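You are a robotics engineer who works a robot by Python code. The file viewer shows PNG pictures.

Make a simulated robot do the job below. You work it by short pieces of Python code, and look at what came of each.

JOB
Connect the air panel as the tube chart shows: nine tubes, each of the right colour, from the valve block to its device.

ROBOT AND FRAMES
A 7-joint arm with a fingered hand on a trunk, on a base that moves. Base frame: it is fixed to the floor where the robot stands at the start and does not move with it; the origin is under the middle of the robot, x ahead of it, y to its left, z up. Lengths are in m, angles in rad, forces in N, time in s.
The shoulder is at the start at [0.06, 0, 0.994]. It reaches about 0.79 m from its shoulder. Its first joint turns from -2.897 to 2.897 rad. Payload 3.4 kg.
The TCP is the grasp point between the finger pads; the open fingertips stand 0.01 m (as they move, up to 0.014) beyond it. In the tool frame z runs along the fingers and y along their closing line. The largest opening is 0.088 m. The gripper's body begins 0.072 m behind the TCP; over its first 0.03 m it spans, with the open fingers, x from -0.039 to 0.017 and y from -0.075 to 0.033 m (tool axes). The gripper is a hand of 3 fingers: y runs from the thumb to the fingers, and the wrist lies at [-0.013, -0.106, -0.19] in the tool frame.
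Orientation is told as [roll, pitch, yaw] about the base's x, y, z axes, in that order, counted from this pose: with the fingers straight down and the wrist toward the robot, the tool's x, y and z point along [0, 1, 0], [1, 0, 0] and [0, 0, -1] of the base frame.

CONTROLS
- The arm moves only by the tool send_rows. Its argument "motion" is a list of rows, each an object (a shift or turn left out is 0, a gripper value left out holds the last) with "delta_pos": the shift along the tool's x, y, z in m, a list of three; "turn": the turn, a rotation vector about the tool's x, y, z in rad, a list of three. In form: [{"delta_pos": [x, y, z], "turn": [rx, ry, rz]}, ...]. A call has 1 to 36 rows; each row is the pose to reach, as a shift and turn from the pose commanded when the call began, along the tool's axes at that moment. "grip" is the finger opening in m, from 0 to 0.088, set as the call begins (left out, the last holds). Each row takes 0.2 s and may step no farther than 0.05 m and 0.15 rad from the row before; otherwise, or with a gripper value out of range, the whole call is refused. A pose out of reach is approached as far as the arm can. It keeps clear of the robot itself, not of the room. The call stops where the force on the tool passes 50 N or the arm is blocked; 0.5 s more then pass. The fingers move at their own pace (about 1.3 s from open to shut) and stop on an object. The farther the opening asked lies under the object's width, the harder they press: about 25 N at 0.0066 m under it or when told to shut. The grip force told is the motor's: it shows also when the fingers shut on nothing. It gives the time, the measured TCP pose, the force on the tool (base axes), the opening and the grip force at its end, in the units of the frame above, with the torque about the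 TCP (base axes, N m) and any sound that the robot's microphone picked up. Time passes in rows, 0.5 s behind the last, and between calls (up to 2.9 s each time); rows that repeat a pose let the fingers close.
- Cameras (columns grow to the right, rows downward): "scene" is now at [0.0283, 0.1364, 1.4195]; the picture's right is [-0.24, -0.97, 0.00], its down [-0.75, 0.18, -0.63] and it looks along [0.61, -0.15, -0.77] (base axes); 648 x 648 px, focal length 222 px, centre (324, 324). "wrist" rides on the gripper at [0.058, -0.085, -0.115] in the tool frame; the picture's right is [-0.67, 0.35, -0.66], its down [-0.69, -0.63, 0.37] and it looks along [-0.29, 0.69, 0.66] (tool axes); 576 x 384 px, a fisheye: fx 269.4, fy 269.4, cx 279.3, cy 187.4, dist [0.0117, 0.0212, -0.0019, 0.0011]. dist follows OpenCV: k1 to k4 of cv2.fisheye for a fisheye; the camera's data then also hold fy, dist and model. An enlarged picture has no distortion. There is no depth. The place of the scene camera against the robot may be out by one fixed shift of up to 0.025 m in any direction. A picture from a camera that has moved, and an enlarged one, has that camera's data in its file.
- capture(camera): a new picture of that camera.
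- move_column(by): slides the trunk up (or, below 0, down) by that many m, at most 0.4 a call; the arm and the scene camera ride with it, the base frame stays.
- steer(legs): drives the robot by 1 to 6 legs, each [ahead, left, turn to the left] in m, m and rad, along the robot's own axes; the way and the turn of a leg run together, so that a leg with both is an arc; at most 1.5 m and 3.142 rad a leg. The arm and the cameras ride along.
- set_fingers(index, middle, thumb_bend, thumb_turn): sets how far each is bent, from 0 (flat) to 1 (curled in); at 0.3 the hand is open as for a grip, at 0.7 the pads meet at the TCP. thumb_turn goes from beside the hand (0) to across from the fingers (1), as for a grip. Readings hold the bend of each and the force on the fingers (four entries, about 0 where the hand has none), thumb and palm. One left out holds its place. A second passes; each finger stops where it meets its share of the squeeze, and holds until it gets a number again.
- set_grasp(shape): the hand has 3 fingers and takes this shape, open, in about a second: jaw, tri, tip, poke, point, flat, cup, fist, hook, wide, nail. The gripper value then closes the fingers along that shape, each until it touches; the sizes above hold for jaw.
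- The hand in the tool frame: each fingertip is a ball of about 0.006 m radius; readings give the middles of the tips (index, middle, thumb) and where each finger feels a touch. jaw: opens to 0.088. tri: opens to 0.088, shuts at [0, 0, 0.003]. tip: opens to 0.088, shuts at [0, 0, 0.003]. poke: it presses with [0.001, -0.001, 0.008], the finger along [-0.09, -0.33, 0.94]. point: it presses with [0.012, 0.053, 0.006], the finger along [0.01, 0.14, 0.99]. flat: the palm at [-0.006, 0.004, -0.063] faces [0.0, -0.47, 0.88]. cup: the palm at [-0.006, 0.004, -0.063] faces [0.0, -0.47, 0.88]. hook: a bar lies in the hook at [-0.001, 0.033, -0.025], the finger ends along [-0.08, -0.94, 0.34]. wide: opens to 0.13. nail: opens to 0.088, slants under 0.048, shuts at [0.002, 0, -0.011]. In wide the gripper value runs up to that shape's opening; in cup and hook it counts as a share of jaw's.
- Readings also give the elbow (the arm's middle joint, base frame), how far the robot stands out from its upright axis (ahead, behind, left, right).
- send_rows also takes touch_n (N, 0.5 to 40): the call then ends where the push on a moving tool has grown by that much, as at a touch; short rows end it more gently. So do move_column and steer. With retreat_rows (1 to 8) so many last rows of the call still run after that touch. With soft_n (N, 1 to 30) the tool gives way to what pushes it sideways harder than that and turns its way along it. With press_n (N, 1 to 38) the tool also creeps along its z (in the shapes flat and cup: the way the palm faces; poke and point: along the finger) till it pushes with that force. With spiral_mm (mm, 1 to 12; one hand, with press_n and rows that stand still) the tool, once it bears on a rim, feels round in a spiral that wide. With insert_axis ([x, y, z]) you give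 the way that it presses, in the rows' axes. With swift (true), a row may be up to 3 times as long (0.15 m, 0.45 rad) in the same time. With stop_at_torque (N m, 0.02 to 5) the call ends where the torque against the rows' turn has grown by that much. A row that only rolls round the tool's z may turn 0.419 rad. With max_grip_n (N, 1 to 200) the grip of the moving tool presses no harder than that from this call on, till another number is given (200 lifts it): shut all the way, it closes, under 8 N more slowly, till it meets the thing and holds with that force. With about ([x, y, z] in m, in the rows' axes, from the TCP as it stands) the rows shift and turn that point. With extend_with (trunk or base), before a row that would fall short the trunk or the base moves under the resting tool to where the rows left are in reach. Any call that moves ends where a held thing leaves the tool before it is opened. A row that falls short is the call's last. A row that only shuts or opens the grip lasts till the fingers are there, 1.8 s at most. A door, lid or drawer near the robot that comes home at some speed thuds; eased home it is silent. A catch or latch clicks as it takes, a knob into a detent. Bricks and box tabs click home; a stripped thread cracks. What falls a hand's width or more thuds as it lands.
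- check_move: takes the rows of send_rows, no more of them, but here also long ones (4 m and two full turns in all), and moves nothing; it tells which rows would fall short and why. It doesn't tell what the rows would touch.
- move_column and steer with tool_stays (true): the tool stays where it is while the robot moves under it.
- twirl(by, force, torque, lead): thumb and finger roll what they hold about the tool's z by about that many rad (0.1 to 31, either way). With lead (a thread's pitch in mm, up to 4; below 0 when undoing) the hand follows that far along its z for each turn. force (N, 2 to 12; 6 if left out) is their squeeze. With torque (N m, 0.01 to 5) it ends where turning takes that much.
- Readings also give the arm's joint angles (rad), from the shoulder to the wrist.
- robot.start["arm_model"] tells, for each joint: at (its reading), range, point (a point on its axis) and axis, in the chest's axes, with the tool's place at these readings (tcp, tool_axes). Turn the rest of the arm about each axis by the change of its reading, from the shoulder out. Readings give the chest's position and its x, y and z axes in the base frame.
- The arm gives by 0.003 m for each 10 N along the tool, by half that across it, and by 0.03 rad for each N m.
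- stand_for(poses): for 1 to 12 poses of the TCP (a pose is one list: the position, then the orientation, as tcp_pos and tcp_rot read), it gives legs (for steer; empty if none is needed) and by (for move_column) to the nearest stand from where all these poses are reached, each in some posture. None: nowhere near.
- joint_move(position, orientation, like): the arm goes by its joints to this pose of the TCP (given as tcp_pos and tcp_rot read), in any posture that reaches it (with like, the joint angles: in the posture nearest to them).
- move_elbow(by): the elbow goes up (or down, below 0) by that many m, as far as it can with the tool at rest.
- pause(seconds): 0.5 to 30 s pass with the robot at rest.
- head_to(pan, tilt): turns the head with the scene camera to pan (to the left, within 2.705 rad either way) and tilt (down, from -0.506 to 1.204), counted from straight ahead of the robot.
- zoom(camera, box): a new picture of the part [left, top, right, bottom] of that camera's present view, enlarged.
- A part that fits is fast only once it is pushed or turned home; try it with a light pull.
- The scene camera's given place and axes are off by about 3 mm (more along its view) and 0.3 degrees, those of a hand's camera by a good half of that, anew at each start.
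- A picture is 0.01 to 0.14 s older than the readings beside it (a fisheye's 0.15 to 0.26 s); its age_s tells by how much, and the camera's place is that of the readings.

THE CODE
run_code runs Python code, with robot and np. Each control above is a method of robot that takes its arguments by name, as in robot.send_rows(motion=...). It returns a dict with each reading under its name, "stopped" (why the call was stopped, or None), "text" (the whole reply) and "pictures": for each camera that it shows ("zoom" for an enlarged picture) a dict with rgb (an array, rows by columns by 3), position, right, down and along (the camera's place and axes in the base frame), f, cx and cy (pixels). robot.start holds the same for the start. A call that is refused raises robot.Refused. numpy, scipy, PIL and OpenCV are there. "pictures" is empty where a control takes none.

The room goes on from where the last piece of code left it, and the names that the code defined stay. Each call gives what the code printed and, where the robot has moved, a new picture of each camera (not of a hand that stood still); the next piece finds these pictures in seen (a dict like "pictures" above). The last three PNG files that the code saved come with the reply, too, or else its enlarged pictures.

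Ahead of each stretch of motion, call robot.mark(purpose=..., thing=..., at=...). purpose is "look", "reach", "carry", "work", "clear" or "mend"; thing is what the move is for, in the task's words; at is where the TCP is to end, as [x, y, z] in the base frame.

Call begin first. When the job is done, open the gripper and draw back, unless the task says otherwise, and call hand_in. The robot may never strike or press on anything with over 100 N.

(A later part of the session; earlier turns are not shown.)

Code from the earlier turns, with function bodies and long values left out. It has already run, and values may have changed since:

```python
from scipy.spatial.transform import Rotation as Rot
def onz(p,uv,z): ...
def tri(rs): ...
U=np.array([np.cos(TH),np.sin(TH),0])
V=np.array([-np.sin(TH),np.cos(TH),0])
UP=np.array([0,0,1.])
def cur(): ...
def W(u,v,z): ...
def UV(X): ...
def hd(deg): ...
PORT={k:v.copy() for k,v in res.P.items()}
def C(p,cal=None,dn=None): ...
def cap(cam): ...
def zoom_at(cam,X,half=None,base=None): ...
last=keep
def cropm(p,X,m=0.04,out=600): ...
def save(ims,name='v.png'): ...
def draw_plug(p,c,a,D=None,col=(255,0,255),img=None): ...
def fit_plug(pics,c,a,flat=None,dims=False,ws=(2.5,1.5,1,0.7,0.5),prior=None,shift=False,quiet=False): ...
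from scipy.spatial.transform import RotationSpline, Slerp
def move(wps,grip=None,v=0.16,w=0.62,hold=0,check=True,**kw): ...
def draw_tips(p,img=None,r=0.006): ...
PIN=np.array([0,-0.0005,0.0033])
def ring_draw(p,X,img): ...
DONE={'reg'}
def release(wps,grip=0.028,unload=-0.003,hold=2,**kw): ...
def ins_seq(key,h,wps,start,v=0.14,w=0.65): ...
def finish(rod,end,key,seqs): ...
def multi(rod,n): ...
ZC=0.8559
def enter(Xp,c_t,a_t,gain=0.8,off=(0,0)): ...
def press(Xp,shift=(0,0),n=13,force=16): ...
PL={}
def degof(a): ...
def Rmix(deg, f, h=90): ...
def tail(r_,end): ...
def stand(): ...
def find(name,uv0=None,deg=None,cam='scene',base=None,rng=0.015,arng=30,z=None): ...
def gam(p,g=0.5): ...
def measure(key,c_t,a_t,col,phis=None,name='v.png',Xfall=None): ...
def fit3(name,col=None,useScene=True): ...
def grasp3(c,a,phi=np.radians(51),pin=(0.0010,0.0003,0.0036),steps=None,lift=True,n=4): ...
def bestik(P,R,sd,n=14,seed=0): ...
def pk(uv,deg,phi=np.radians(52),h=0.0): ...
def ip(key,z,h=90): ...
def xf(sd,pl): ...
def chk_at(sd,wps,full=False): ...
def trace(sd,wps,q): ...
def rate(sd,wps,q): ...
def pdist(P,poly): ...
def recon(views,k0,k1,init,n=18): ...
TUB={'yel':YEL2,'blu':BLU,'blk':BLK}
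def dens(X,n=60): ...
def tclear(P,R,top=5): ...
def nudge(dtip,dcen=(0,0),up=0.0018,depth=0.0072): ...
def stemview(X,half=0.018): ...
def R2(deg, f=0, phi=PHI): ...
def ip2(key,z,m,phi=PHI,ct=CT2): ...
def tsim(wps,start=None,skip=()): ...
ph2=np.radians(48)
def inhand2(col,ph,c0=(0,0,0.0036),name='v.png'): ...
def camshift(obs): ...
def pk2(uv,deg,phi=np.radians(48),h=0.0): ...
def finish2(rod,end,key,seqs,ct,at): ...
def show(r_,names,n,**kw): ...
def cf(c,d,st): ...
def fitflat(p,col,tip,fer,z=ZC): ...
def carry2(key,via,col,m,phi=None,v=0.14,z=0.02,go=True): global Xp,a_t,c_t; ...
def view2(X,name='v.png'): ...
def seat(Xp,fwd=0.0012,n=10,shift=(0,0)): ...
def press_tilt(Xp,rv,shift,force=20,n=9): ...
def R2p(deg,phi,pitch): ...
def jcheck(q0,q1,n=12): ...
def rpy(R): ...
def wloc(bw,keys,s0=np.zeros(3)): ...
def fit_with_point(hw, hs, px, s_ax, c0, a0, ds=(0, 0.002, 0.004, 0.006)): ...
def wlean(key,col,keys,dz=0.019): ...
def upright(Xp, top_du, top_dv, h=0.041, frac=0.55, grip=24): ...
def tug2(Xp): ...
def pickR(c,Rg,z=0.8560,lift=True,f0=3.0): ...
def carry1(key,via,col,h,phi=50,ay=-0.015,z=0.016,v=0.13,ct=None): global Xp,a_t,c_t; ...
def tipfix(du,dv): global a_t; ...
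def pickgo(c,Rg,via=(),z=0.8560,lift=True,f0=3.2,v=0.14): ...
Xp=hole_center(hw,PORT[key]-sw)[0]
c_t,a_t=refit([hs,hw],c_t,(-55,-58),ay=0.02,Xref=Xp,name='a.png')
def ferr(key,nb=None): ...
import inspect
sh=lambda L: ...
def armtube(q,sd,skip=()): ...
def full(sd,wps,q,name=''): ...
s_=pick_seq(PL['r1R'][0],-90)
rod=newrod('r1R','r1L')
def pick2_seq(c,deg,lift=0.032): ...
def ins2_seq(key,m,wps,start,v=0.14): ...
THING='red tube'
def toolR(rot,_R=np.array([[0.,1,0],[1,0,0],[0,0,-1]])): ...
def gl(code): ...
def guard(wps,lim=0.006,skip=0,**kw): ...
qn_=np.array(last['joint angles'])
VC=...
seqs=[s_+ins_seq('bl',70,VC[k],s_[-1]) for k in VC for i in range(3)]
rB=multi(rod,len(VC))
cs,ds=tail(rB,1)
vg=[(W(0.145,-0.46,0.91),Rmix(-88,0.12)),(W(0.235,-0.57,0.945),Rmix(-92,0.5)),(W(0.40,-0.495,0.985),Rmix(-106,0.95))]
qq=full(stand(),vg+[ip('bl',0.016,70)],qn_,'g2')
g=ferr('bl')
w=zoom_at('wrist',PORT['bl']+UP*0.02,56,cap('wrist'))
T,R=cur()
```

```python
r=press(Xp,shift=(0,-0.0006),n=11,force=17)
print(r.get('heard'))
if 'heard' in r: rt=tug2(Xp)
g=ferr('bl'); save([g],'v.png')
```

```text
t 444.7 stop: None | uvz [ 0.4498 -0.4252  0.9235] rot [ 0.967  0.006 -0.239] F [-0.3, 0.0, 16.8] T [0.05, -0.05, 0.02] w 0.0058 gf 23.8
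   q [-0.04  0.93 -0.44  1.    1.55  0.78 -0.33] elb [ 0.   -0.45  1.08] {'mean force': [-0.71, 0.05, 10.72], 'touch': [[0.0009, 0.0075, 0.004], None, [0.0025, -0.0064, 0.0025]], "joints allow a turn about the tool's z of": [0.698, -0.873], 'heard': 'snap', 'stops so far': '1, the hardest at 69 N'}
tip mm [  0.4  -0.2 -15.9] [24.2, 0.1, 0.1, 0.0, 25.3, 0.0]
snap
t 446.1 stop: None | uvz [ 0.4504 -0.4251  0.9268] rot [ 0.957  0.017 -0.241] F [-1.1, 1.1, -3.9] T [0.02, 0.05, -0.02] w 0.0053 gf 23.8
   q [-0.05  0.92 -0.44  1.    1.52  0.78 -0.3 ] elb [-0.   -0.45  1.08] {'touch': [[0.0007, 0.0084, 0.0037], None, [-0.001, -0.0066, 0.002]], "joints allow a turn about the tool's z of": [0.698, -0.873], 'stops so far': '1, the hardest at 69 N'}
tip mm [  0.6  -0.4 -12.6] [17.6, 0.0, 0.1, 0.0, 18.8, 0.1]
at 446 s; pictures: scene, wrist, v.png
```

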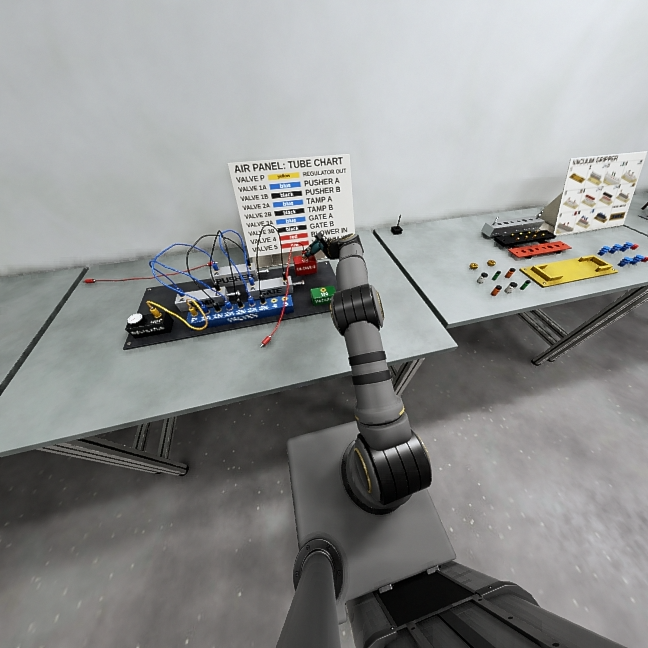

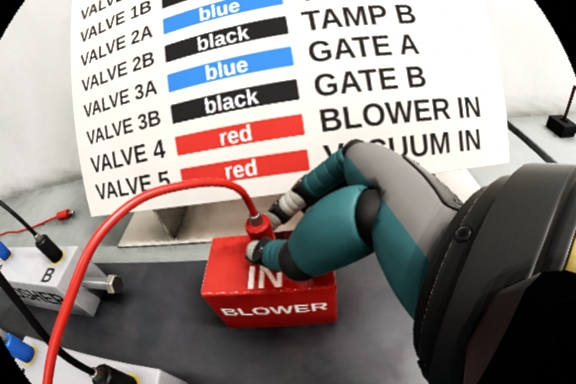

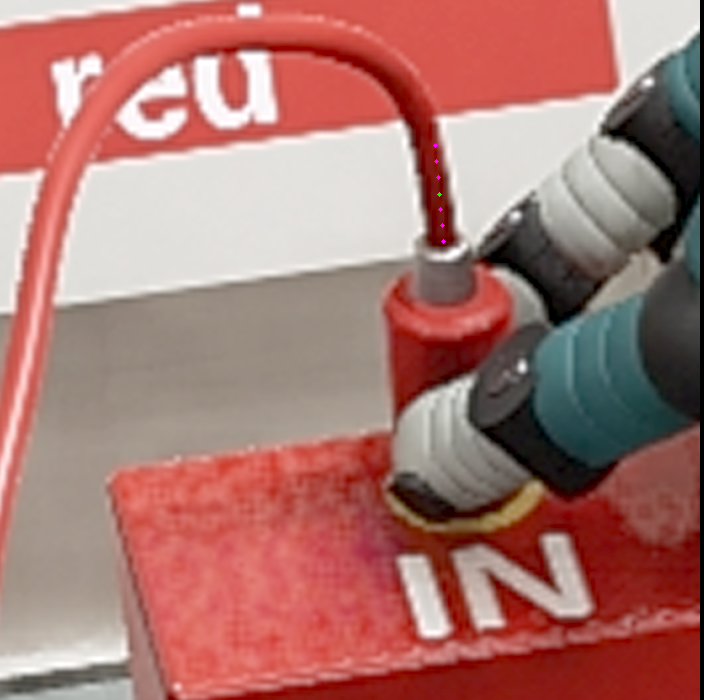

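```python
DONE.add('bl')
bs=cap('scene'); qa=zoom_at('scene',W(0.27,-0.33,0.9),110,bs); X_=onz(C(bs),(265,341),ZC); print(UV(X_))
im_=find('r1L',UV(X_)[:2],135,base=bs)
save([qa,im_],'v.png')
```

```text
[ 0.1506 -0.2431  0.8559]
r1L 0.92 fit c [ 0.1506 -0.2467  0.8559] a [-0.7072  0.707  -0.0001] deg 135.0 n [[('b', 100), ('s', 20), ('f', 22)]] cost 5.2
at 446 s; pictures: v.png
```

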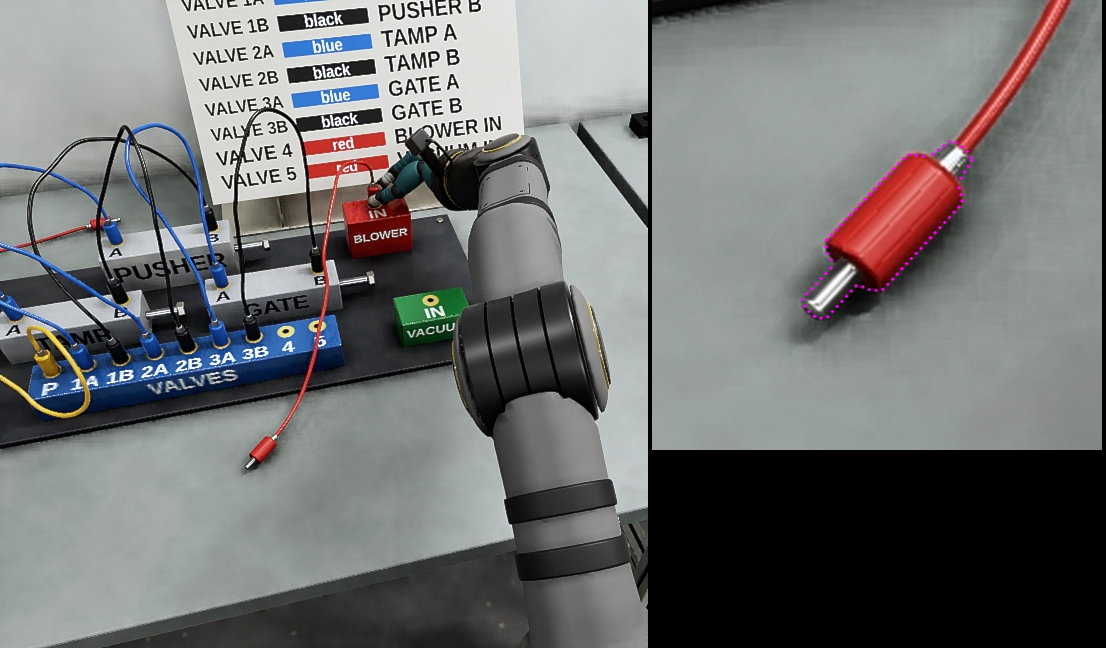

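```python
TUB['r1']=np.array([(0.453,-0.423,0.945),(0.445,-0.413,0.97),(0.41,-0.38,0.982),(0.36,-0.352,0.955),(0.275,-0.325,0.90),(0.21,-0.298,0.868),(0.165,-0.261,0.856)])
c,a=PL['r1L']; T,R=cur(); qn_=np.array(last['joint angles']); Rg=R2(degof(a),0,ph2); Pg=c-Rg@PIN
def slerp(Ra,Rb,f): return Slerp([0,1],Rot.from_matrix([Ra,Rb]))(f).as_matrix()
out=(T+UP*0.012-R[:,2]*0.036,R)
wL=[(W(0.39,-0.465,0.985),slerp(R,Rg,0.15)),(W(0.22,-0.375,0.975),slerp(R,Rg,0.75)),(Pg+UP*0.04-Rg[:,2]*0.008,Rg)]
qq=full(stand(),[out]+wL,qn_,'toL'); qq=full(stand(),[(Pg,Rg)],qq,'dn')
keep=TUB.pop('r1')
for m in (200,205,210):
    for ph_ in (ph2,):
        v4=[(W(0.15,-0.25,0.89),Rg),(W(0.16,-0.265,1.0),R2(135+(m-135)*0.35,0.55,ph2)),(W(0.235,-0.295,1.0),R2(m-5,0.95,ph2))]
        q_=full(stand(),v4+[ip2('4',0.02,m,ph2)],qq,'m%d'%m); full(stand(),[ip2('4',-0.012,m,ph2-0.1)],q_,' in-');full(stand(),[ip2('4',-0.012,m,ph2+0.1)],q_,' in+')
TUB['r1']=keep
```

```text
toL     n17 err 0.000 marg 0.60(q6) dq 0.11 q4 0.95..1.79 [-0.31  0.38 -0.28  1.79  1.15  1.22 -1.06] [('index-plugbl', 7), ('thumb-plugbl', 11)] [('index-r1', 14), ('thumb-r1', 17)] arm 148 r1
dn      n3 err 0.000 marg 0.72(q4) dq 0.07 q4 1.80..1.84 [-0.3   0.46 -0.26  1.84  1.22  1.16 -1.19] [('palm-valve', 17), ('mid-table', 19)] [('thumb-r1', 14), ('index-r1', 14)] arm 119 r1
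m200    n21 err 0.000 marg 0.11(q7) dq 0.20 q4 1.72..1.84 [-0.29  0.34 -0.31  1.72  1.28  1.03 -2.89] [('palm-valve', 21), ('index-plug3B', 22)] [('index-k2', 20), ('mid-k2', 29)] arm 150 k2
 in-    n2 err 0.000 marg 0.14(q7) dq 0.04 q4 1.68..1.70 [-0.32  0.42 -0.34  1.68  1.25  1.05 -2.83] [('index-plug3B', 12), ('thumb-valve', 15)] [('index-k2', 18), ('mid-k2', 23)] arm 144 k2
 in+    n3 err 0.000 marg 0.00(q7) dq 0.95 q4 1.75..1.84 [ 0.74  0.53  0.92  1.84  0.98  0.63 -3.  ] [('thumb-valve', 13), ('index-plug3B', 13)] [('index-k2', 19), ('mid-k2', 28)] arm 159 k2
m205    n22 err 0.000 marg 0.09(q7) dq 0.19 q4 1.65..1.84 [-0.24  0.38 -0.28  1.65  1.25  1.12 -2.92] [('palm-valve', 20), ('mid-valve', 23)] [('index-k2', 21), ('mid-k2', 31)] arm 150 k2
 in-    n2 err 0.000 marg 0.12(q7) dq 0.04 q4 1.61..1.63 [-0.29  0.47 -0.33  1.61  1.22  1.14 -2.85] [('index-plug3B', 13), ('thumb-valve', 15)] [('index-k2', 20), ('mid-k2', 25)] arm 142 k2
 in+    n3 err 0.000 marg 0.00(q7) dq 0.82 q4 1.68..1.77 [ 0.68  0.55  0.84  1.77  0.93  0.74 -3.  ] [('thumb-valve', 13), ('index-valve', 14)] [('index-k2', 21), ('mid-k2', 31)] arm 157 k2
m210    n22 err 0.000 marg 0.07(q7) dq 0.19 q4 1.58..1.84 [-0.18  0.43 -0.24  1.58  1.21  1.21 -2.94] [('palm-valve', 21), ('mid-valve', 23)] [('index-k2', 23), ('mid-k2', 33)] arm 147 k2
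 in-    n2 err 0.000 marg 0.09(q7) dq 0.05 q4 1.54..1.56 [-0.26  0.51 -0.32  1.54  1.19  1.23 -2.88] [('index-plug3B', 15), ('thumb-valve', 15)] [('index-k2', 22), ('mid-k2', 27)] arm 135 k2
 in+    n3 err 0.000 marg 0.00(q7) dq 0.70 q4 1.61..1.70 [ 0.64  0.59  0.79  1.7   0.88  0.85 -3.  ] [('thumb-valve', 13), ('index-valve', 14)] [('index-k2', 23), ('mid-k2', 33)] arm 151 k2
at 446 s; pictures: none, as the robot has not moved
```

```python
r=release(None,grip=0.026,unload=-0.002)
if guard(wL):
    robot.mark(purpose='reach',thing=THING,at=[float(x) for x in Pg])
    r=move(wL,hold=2)
    if r and not r['stopped']: save([find('r1L',cam='wrist',rng=0.012,arng=18)])
```

```text
t 447.8 stop: None | uvz [ 0.4408 -0.4519  0.9599] rot [ 0.96   0.017 -0.24 ] F [-0.3, -0.1, -0.9] T [0.02, 0.0, 0.0] w 0.0281 gf 0.1
   q [-0.    0.87 -0.47  0.97  1.47  0.86 -0.24] elb [-0.01 -0.46  1.09] {"joints allow a turn about the tool's z of": [0.698, -0.873], 'stops so far': '1, the hardest at 69 N'}
   guard 46 mm valve
16 rows: every row is in reach
t 451.4 stop: None | uvz [ 0.1539 -0.2517  0.9056] rot [0.73  0.004 0.892] F [-0.4, -0.6, -0.7] T [-0.01, 0.01, -0.02] w 0.0281 gf 0.0
   q [-0.28  0.37 -0.25  1.79  1.14  1.21 -1.05] elb [-0.1  -0.42  1.18] {'mean force': [0.19, 0.02, -0.26], "joints allow a turn about the tool's z of": [2.443, -1.571], 'stops so far': '1, the hardest at 69 N'}
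   err mm [-2.4 -0.2  1.3] rad 0.0053
r1L 0.24 fit c [ 0.1459 -0.2479  0.8559] a [-0.6974  0.7166 -0.0001] deg 134.2 n [[('b', 57), ('s', 27), ('f', 0)]] cost 4.0
at 451 s; pictures: scene, wrist, v.png
```

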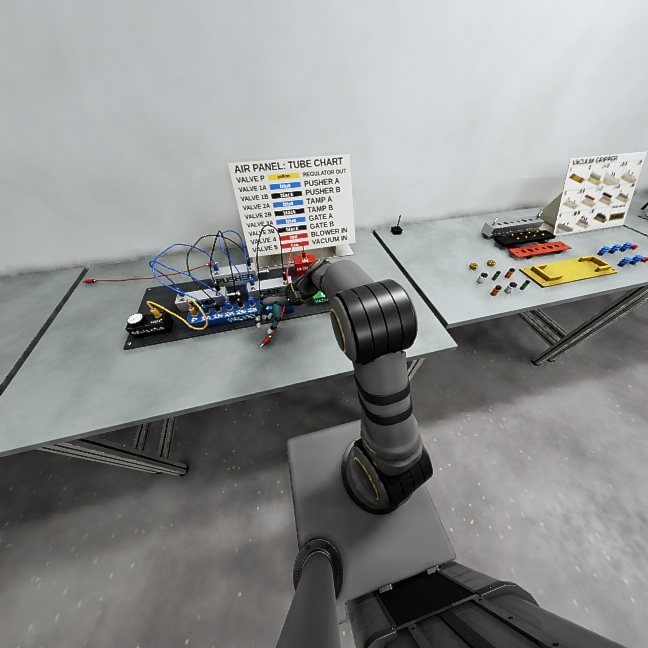

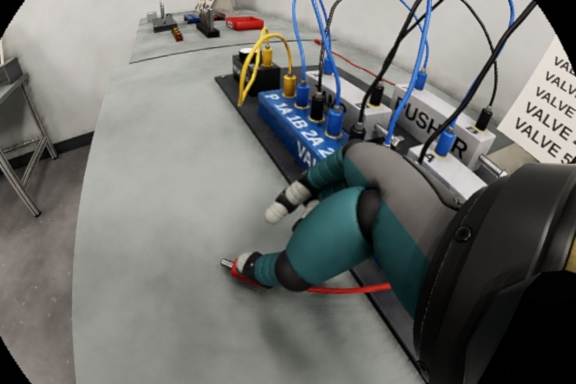

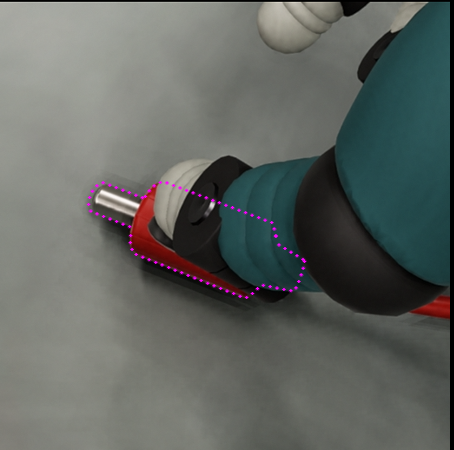

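```python
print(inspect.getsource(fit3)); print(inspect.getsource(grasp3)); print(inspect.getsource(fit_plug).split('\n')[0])
bs=cap('scene'); bw=cap('wrist'); X_=W(0.149,-0.247,0.857)
ps_=cropm(zoom_at('scene',X_,54,bs),X_,0.04,560); pw_=cropm(zoom_at('wrist',X_,60,bw),X_,0.04,560)
for p in (ps_,pw_): p['col']='r'; p['fing']=True
c3,a3=fit_plug([ps_,pw_],X_,hd(135),ws=(2,1.5,1,0.7,0.5),prior=(0.005,0.2))
save([draw_plug(ps_,c3,a3),draw_plug(pw_,c3,a3)],'v.png')
```

```text
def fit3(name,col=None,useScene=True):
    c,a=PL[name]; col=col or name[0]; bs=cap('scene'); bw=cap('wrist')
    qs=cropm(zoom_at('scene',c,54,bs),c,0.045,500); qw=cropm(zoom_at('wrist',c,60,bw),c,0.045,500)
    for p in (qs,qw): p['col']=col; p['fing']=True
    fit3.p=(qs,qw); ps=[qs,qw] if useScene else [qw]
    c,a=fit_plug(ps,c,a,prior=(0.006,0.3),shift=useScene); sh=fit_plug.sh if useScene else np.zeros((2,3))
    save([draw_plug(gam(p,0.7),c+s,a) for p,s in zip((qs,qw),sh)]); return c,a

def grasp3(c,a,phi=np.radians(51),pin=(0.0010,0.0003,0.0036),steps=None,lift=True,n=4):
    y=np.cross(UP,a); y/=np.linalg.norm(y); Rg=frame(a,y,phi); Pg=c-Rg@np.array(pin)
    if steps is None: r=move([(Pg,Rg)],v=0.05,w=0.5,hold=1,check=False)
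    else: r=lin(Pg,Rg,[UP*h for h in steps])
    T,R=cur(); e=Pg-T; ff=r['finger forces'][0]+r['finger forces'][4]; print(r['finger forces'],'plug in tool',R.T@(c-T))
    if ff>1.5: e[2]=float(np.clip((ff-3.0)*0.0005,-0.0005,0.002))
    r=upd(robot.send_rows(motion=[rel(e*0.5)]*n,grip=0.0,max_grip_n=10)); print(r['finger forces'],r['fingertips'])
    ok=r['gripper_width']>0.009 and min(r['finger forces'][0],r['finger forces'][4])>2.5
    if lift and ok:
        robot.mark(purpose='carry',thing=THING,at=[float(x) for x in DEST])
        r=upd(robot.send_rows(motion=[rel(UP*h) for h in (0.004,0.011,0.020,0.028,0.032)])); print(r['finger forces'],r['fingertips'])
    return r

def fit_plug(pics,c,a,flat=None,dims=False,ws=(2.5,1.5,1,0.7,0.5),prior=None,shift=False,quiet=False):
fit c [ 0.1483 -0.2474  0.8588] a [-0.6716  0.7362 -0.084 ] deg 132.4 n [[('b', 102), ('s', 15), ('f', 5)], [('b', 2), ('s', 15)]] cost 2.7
at 451 s; pictures: v.png
```

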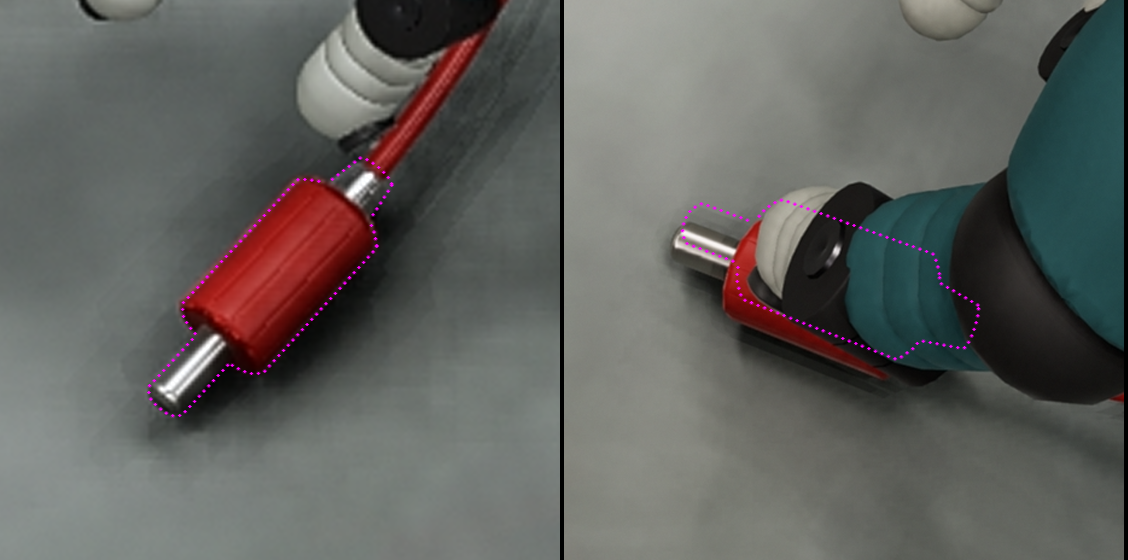

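```python
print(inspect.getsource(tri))
for shf in ((0,0),(0.0015,0.0008)):
    p2=dict(ps_); p2['position']=ps_['position']-(shf[0]*U+shf[1]*V)
    cw,aw=PL['r1L']
    c4,a4=fit_plug([p2,pw_],cw+0.0008*U+0.001*UP,aw,ws=(2.5,2,1.5,1,0.7,0.5),prior=(0.005,0.2))
    try: print('tip',tri([(C(p2),(166,402)),(C(pw_),(117,243))]))
    except Exception as e: print(e)
T,R=cur(); pf=cropm(zoom_at('scene',T,54,bs),T,0.04,560)
save([draw_plug(p2,c4,a4),draw_plug(pw_,c4,a4),draw_tips(pf,pf['rgb'].copy())],'v.png')
```

```text
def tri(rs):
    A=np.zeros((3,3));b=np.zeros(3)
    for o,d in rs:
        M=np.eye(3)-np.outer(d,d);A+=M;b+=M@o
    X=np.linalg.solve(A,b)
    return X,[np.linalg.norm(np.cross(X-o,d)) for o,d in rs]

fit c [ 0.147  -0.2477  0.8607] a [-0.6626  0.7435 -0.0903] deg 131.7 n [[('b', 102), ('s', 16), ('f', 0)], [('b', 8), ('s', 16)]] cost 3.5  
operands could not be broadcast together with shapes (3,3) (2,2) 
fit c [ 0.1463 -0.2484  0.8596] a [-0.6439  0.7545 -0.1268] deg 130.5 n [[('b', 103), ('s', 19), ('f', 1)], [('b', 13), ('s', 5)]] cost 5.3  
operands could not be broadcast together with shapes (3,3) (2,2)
at 451 s; pictures: v.png
```

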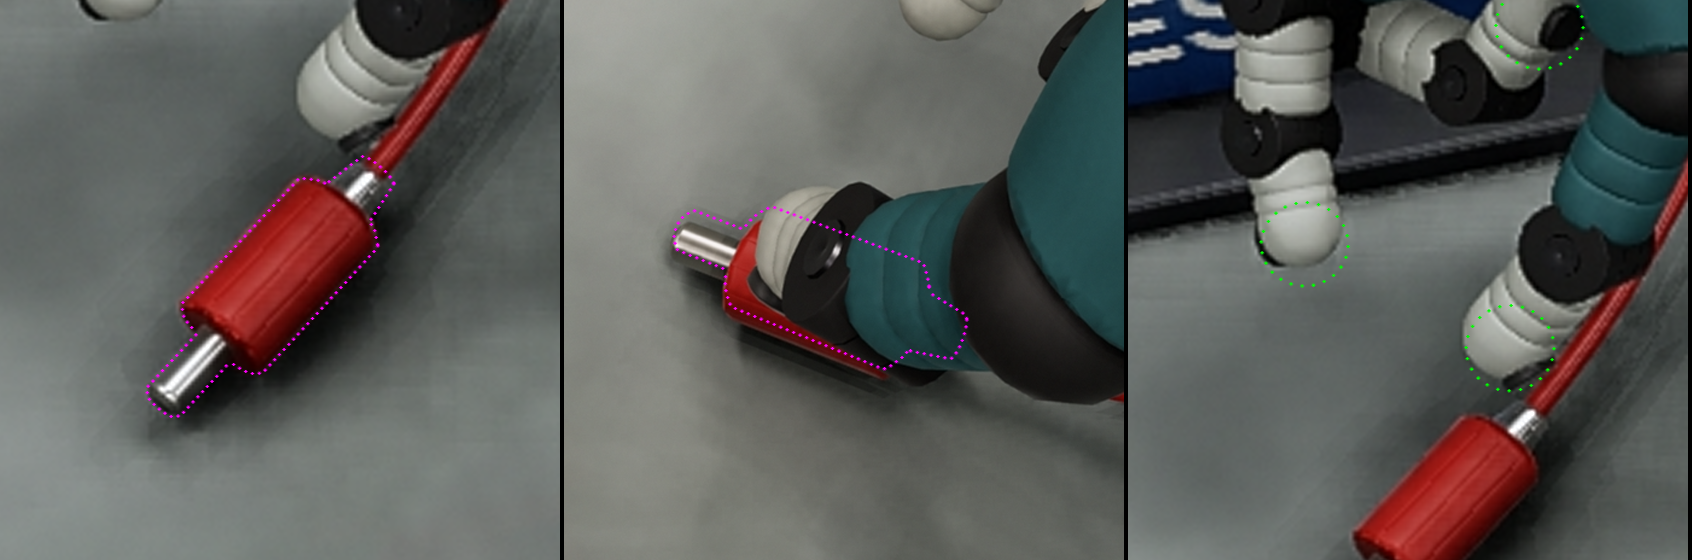

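```python
c=W(0.147,-0.248,ZC); DEST=PORT['4']+UP*0.015
r=pickgo(c,R2(134,0,ph2),z=0.8563)
c_t,a_t=inhand2('r',(-54,-48,-42))
```

```text
t 453.4 stop: None | uvz [ 0.1515 -0.25    0.8593] rot [ 0.734 -0.004  0.881] F [0.0, -0.9, 3.4] T [-0.06, 0.06, 0.02] w 0.0281 gf 6.6
   q [-0.3   0.45 -0.27  1.86  1.23  1.16 -1.2 ] elb [-0.09 -0.41  1.17] {'touch': [None, None, [-0.0029, -0.0204, 0.0102]], "joints allow a turn about the tool's z of": [2.618, -1.745], 'stops so far': '1, the hardest at 69 N'}
[0.3, 0.0, 0.0, 0.0, 3.7, 0.0] plug in tool [ 0.0011 -0.0018  0.0056]
t 454.8 stop: None | uvz [ 0.1512 -0.2496  0.8588] rot [ 0.734 -0.006  0.881] F [-0.2, 0.9, 1.9] T [0.0, 0.0, 0.01] w 0.0178 gf 6.9
   q [-0.3   0.45 -0.27  1.86  1.23  1.16 -1.2 ] elb [-0.08 -0.41  1.17] {'mean force': [0.1, 0.19, 2.12], 'touch': [[-0.001, 0.0102, 0.0044], None, [-0.0002, -0.0077, 0.0041]], "joints allow a turn about the tool's z of": [2.618, -1.745], 'stops so far': '1, the hardest at 69 N'}
[3.8, 0.0, 0.0, 0.0, 2.6, 0.0] [[0.0013, 0.0125, 0.0031], [-0.0068, -0.0028, -0.0474], [0.0009, -0.0121, 0.0012]]
t 456.4 stop: None | uvz [ 0.1513 -0.248   0.8901] rot [ 0.734 -0.004  0.881] F [0.5, -0.2, -0.1] T [0.0, 0.03, 0.01] w 0.0146 gf 4.6
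   q [-0.3   0.38 -0.27  1.84  1.18  1.18 -1.11] elb [-0.1  -0.42  1.18] {'touch': [[0.0006, 0.0083, 0.0034], None, [0.0023, -0.0068, 0.002]], "joints allow a turn about the tool's z of": [2.443, -1.745], 'stops so far': '1, the hardest at 69 N'}
[2.2, 0.1, 0.0, 0.0, 2.2, 0.0] [[0.0013, 0.0125, 0.0031], [-0.0068, -0.0028, -0.0474], [0.0009, -0.0121, 0.0012]]
   phi -44.5 ay -0.018 [0.0018 0.0006 0.0035] score 189
   phi -44.5 ay -0.018 [0.0018 0.0006 0.0035] score 189
   phi -44.4 ay -0.017 [0.0018 0.0006 0.0035] score 188
at 456 s; pictures: scene, wrist, v.png
```

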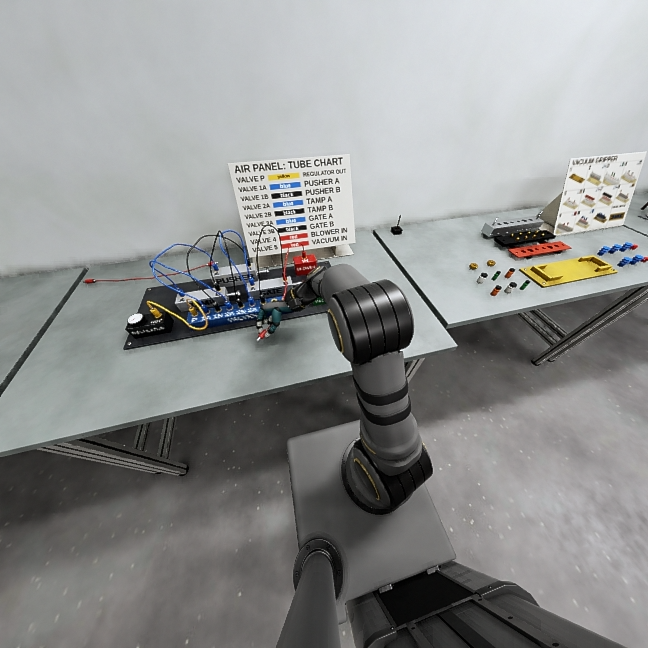

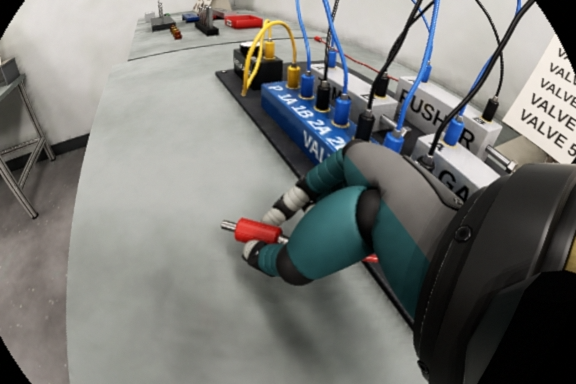

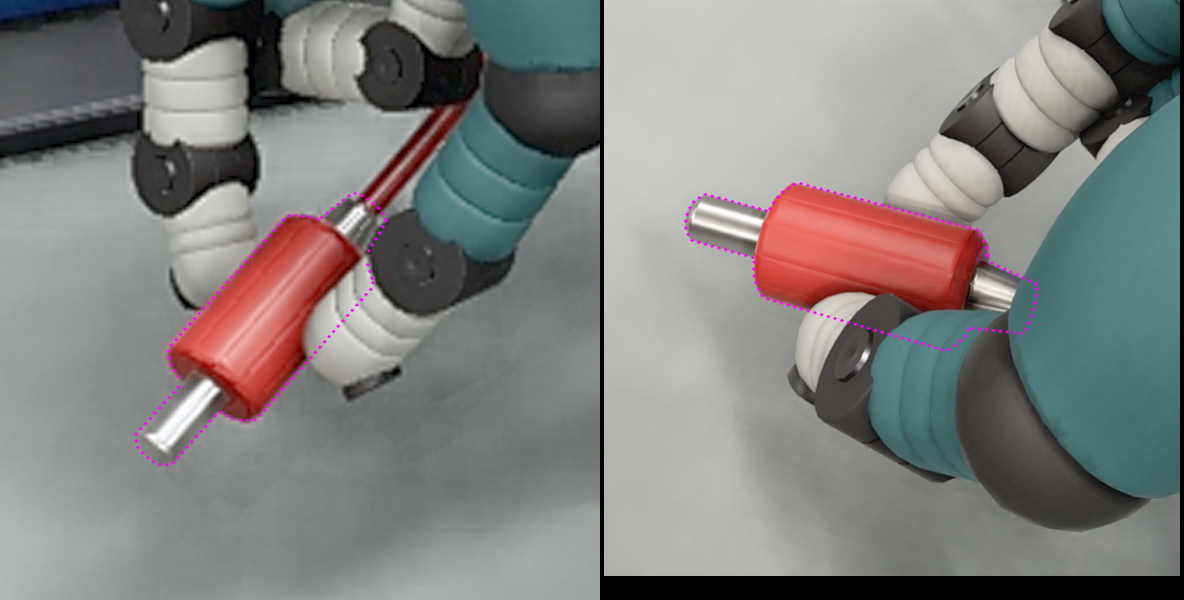

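```python
m=204; ph_=np.radians(46)
v4=[(W(0.16,-0.265,1.0),R2(134+(m-134)*0.33,0.55,ph2)),(W(0.235,-0.295,1.005),R2(m-6,0.95,ph2))]
Ph,Rh=ip2('4',0.02,m,ph_,ct=c_t); wps=v4+[(Ph,Rh)]
keep=TUB.pop('r1'); full(stand(),wps,np.array(last['joint angles']),'c4')
if guard(wps):
    robot.mark(purpose='carry',thing=THING,at=[float(x) for x in Ph-UP*0.032])
    r=move(wps,grip=0.0,hold=2,v=0.14,max_grip_n=11); print(r['finger forces'],r['fingertips'])
    if r and not r['stopped']: c_t,a_t,Xp=measure('4',c_t,a_t,'r',phis=(-30,-38,-46,-53))
```

```text
c4      n21 err 0.000 marg 0.15(q7) dq 0.19 q4 1.62..1.84 [-0.28  0.39 -0.32  1.62  1.23  1.13 -2.85] [('index-plug3B', 23), ('mid-valve', 43)] [('index-k2', 19), ('mid-k2', 28)] arm 149 k2
   guard 42 mm valve
21 rows: every row is in reach
t 461.1 stop: None | uvz [ 0.2736 -0.2923  0.9389] rot [-0.8    0.     2.097] F [-0.6, -0.3, -0.8] T [-0.01, 0.03, 0.03] w 0.0134 gf 5.5
   q [-0.3   0.4  -0.35  1.62  1.23  1.14 -2.85] elb [-0.1  -0.42  1.18] {'mean force': [0.39, -0.22, -0.1], 'touch': [[0.0005, 0.0073, 0.0033], None, [0.0008, -0.0066, 0.0032]], "joints allow a turn about the tool's z of": [1.571, -2.094], 'stops so far': '1, the hardest at 69 N'}
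   err mm [-0.  -1.5  0.1] rad 0.0030
[4.1, 0.0, 0.0, 0.0, 4.2, 0.0] [[-0.0003, 0.0117, 0.0032], [-0.0068, -0.0028, -0.0474], [0.0009, -0.0121, 0.0012]]
scene ring offset uv mm [2. 1.] score 15.9
wrist ring offset uv mm [-2.2 -0.4] score 24.3
   phi -47.0 ay 0.025 [ 0.003  -0.001   0.0049] score 58
   phi -44.8 ay 0.050 [ 0.0044 -0.0015  0.0051] score 92
   phi -45.2 ay 0.046 [ 0.0043 -0.0014  0.0052] score 93
tip-port mm [ 2.1 -2.  17.2] centre [ 2.3 -3.2 41.8] tilt [-0.5  2.7]
at 461 s; pictures: scene, wrist, v.png
```

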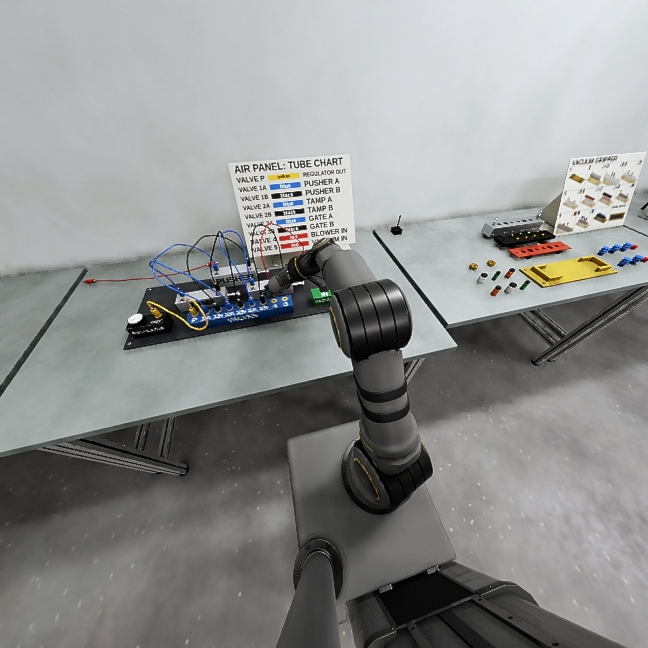

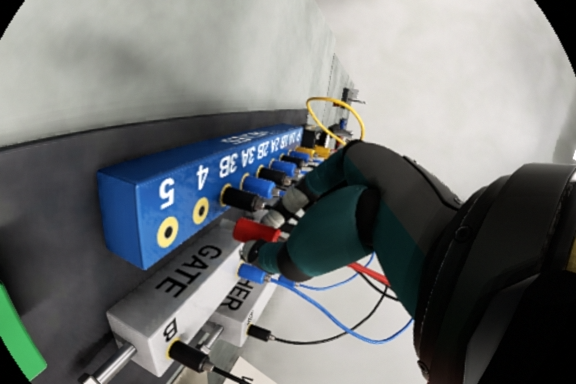

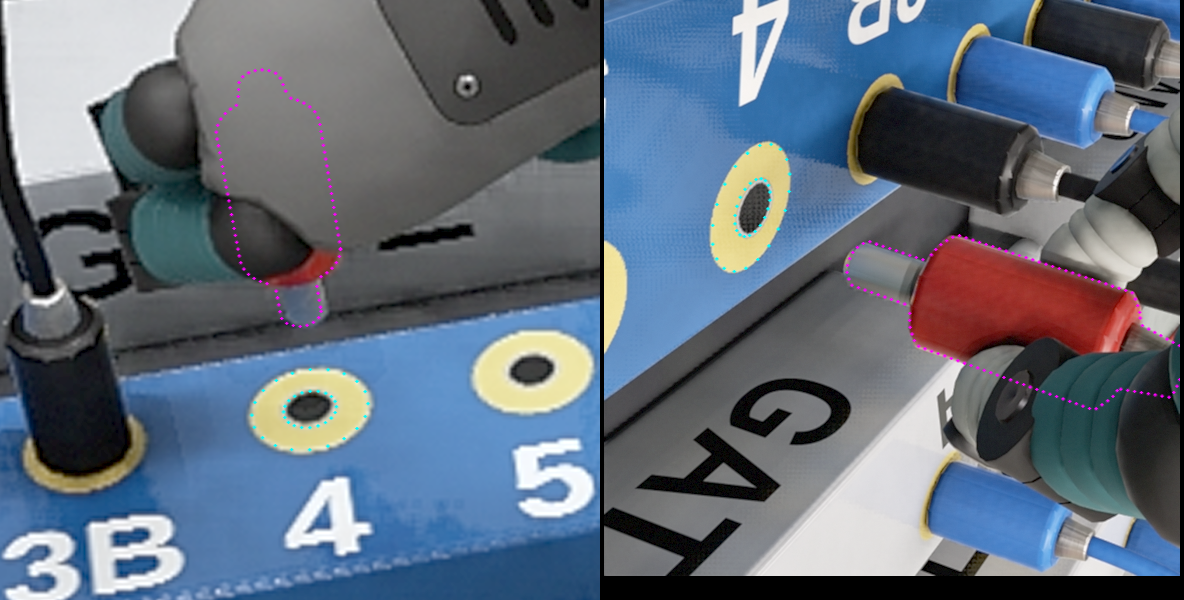

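```python
tipfix(0.0001,-0.0005)
r=enter(Xp,c_t,a_t,gain=0.6)
bw=cap('wrist'); w=zoom_at('wrist',Xp+UP*0.015,56,bw); T,R=cur(); w['col']='r'; w['fing']=True
q=cropm(zoom_at('scene',Xp,54,cap('scene')),Xp+UP*0.01,0.035,576)
save([q,ring_draw(w,Xp,draw_plug(w,T+R@c_t,R@a_t))],'v.png')
```

```text
t 464.4 stop: stopped in row 12: the force on the tool changed by as much as was asked; the commanded pose now lies on the row's line, as far along as the tool got | uvz [ 0.2717 -0.2897  0.9185] rot [-0.801  0.014  2.095] F [-0.2, -0.9, 0.2] T [0.0, 0.01, 0.02] w 0.0139 gf 10.0
   q [-0.3   0.41 -0.33  1.67  1.26  1.09 -2.92] elb [-0.09 -0.42  1.18] {'touch': [[0.0003, 0.0072, 0.0035], None, [0.0006, -0.007, 0.0017]], "joints allow a turn about the tool's z of": [1.571, -2.094], 'stops so far': '1, the hardest at 69 N', 'stopped in row 12': "the force on the tool changed by as much as was asked; the commanded pose now lies on the row's line, as far along as the tool got"}
tip mm [ 0.5 -0.4 -3.2] [8.3, 0.0, 0.0, 0.1, 8.2, 0.0]
at 464 s; pictures: scene, wrist, v.png
```

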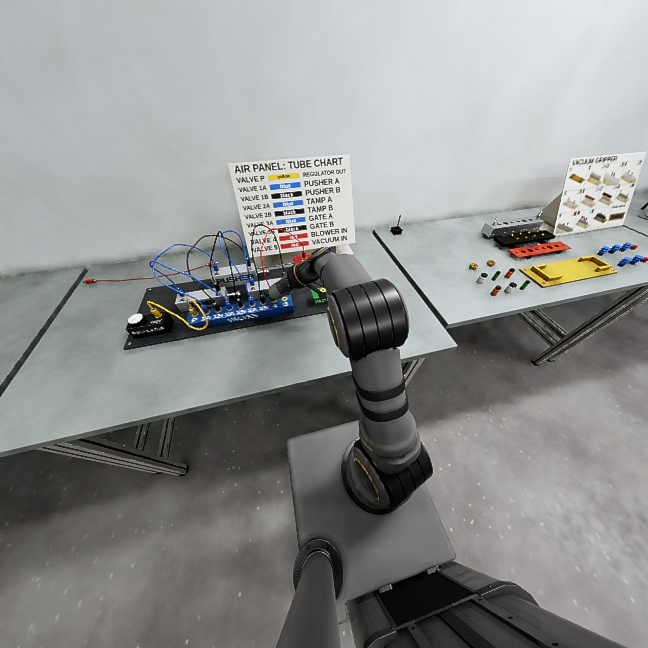

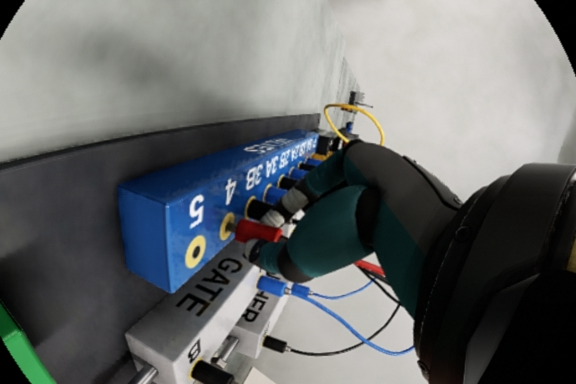

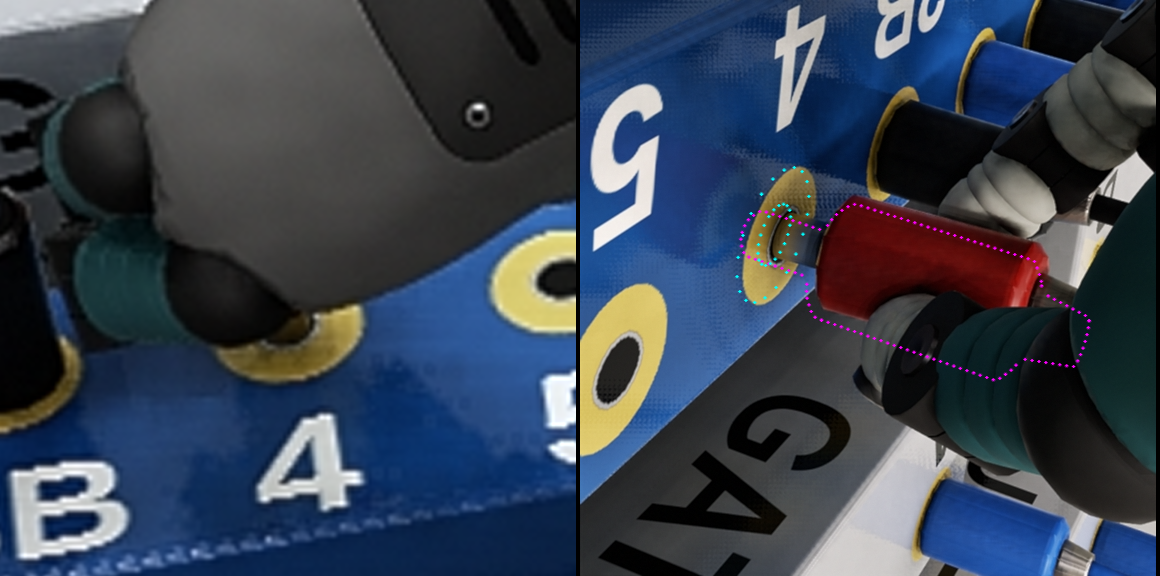

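```python
c1,a1,X_=wlean('4','r',['5','4'],dz=0.021)
```

```text
5 [-1.1  1.4  0. ] 23.6 | 4 [-1.3  1.3  0. ] 14.0 |   res mm 0.06
  res mm 0.07
wrist shift uvz [ 1.2 -1.3 -0. ]
centre-port [-1.1 -0.1 21.3] tip [-0.1 -0.1 -3.3] tilt [2.3 0.1] score 81 c_t [0.0041 0.001  0.0056]
at 464 s; pictures: v.png
```

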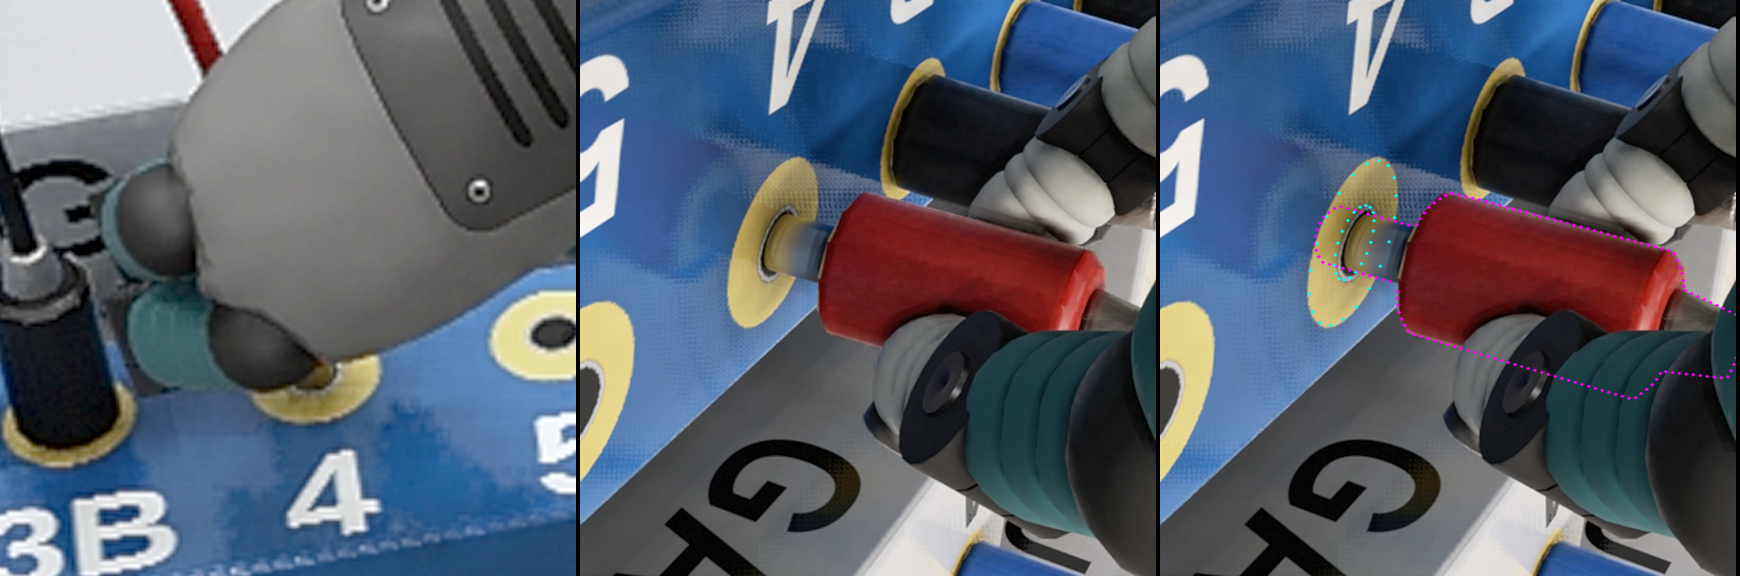

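```python
r=press(Xp,shift=(0.0008,-0.0002),n=11,force=17)
print(r.get('heard'))
if 'heard' in r: rt=tug2(Xp)
_=view2(Xp)
```

```text
t 466.9 stop: None | uvz [ 0.271  -0.2896  0.9072] rot [-0.804  0.011  2.095] F [2.2, 0.1, 14.7] T [0.05, 0.0, 0.01] w 0.0113 gf 23.7
   q [-0.29  0.43 -0.32  1.68  1.28  1.08 -2.95] elb [-0.09 -0.42  1.17] {'mean force': [0.19, 0.29, 10.8], 'touch': [[-0.0004, 0.0072, 0.0028], None, [-0.0019, -0.0067, 0.0021]], "joints allow a turn about the tool's z of": [1.571, -2.269], 'heard': 'snap', 'stops so far': '1, the hardest at 69 N'}
tip mm [ -0.2  -0.1 -14.5] [21.9, 0.0, 0.1, 0.0, 23.4, 0.0]
snap
t 468.3 stop: None | uvz [ 0.2735 -0.2903  0.9101] rot [-0.796  0.014  2.097] F [1.0, -0.7, -5.4] T [-0.02, -0.05, 0.01] w 0.0106 gf 24.0
   q [-0.29  0.43 -0.32  1.67  1.26  1.09 -2.92] elb [-0.09 -0.42  1.17] {'touch': [[0.0012, 0.0067, 0.0016], None, [0.0044, -0.0066, 0.0024]], "joints allow a turn about the tool's z of": [1.571, -2.094], 'stops so far': '1, the hardest at 69 N'}
tip mm [  2.2  -1.  -11.6] [18.8, 0.0, 0.1, 0.1, 20.5, 0.0]
at 468 s; pictures: scene, wrist, v.png
```

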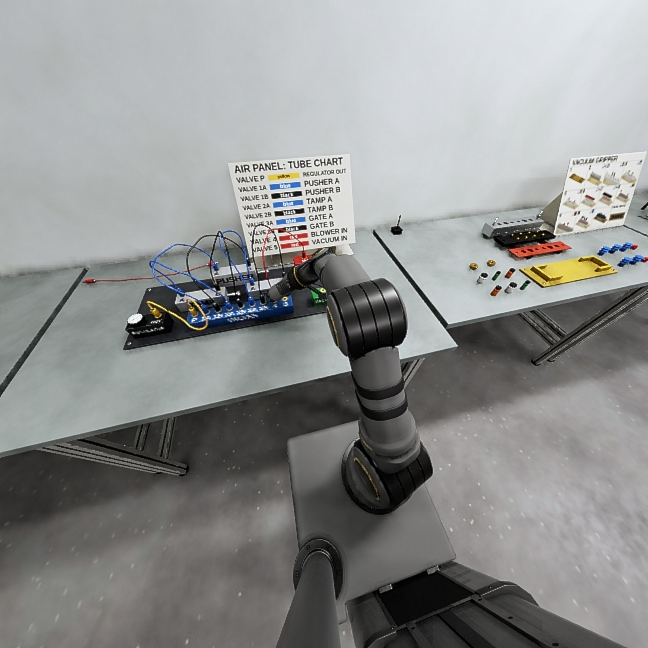

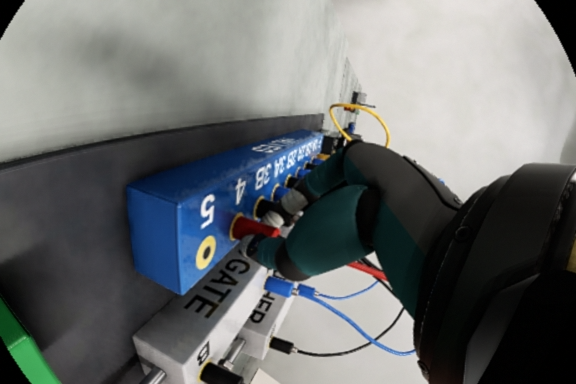

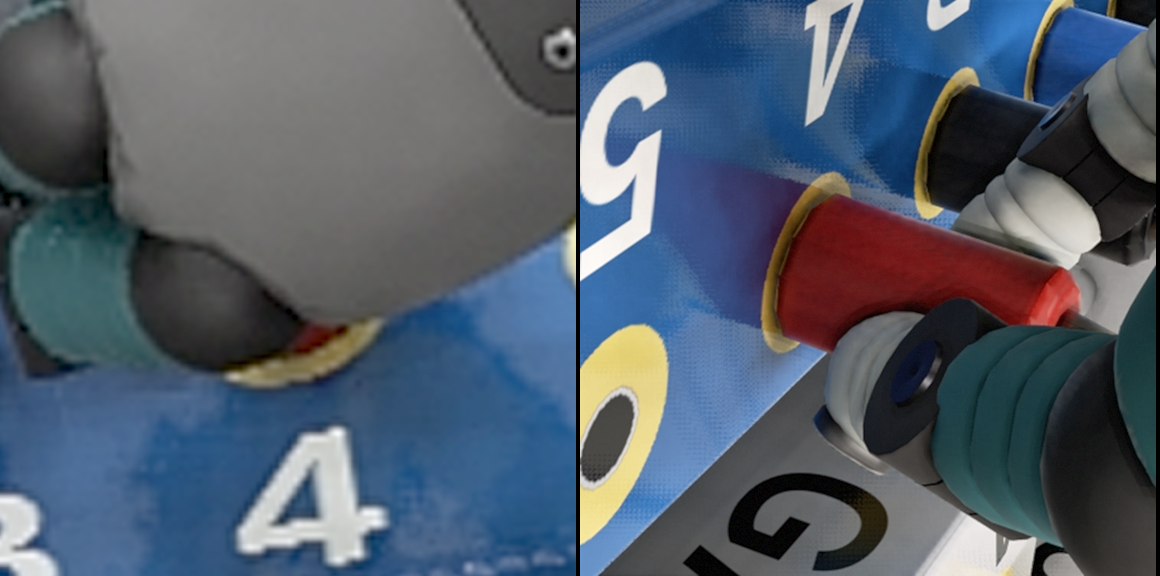

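```python
DONE.add('4')
r=release(None,grip=0.026,unload=-0.002)
bs=cap('scene'); qa=zoom_at('scene',W(0.35,-0.33,0.99),80,bs)
wa=dict(robot.zoom(camera='wrist',box=[150,0,534,384])['pictures']['zoom']); wa['cam']='wrist'
save([qa,wa],'v.png'); print(r['trunk travel left (down, up)'])
```

```text
t 470.1 stop: None | uvz [ 0.247  -0.2992  0.9495] rot [-0.796  0.013  2.097] F [0.0, 0.8, -0.2] T [-0.02, -0.02, 0.02] w 0.0266 gf 0.0
   q [-0.3   0.29 -0.34  1.73  1.18  1.12 -2.85] elb [-0.12 -0.43  1.19] {"joints allow a turn about the tool's z of": [1.571, -2.094], 'stops so far': '1, the hardest at 69 N'}
[-0.423, 0.167]
at 470 s; pictures: scene, wrist, v.png
```

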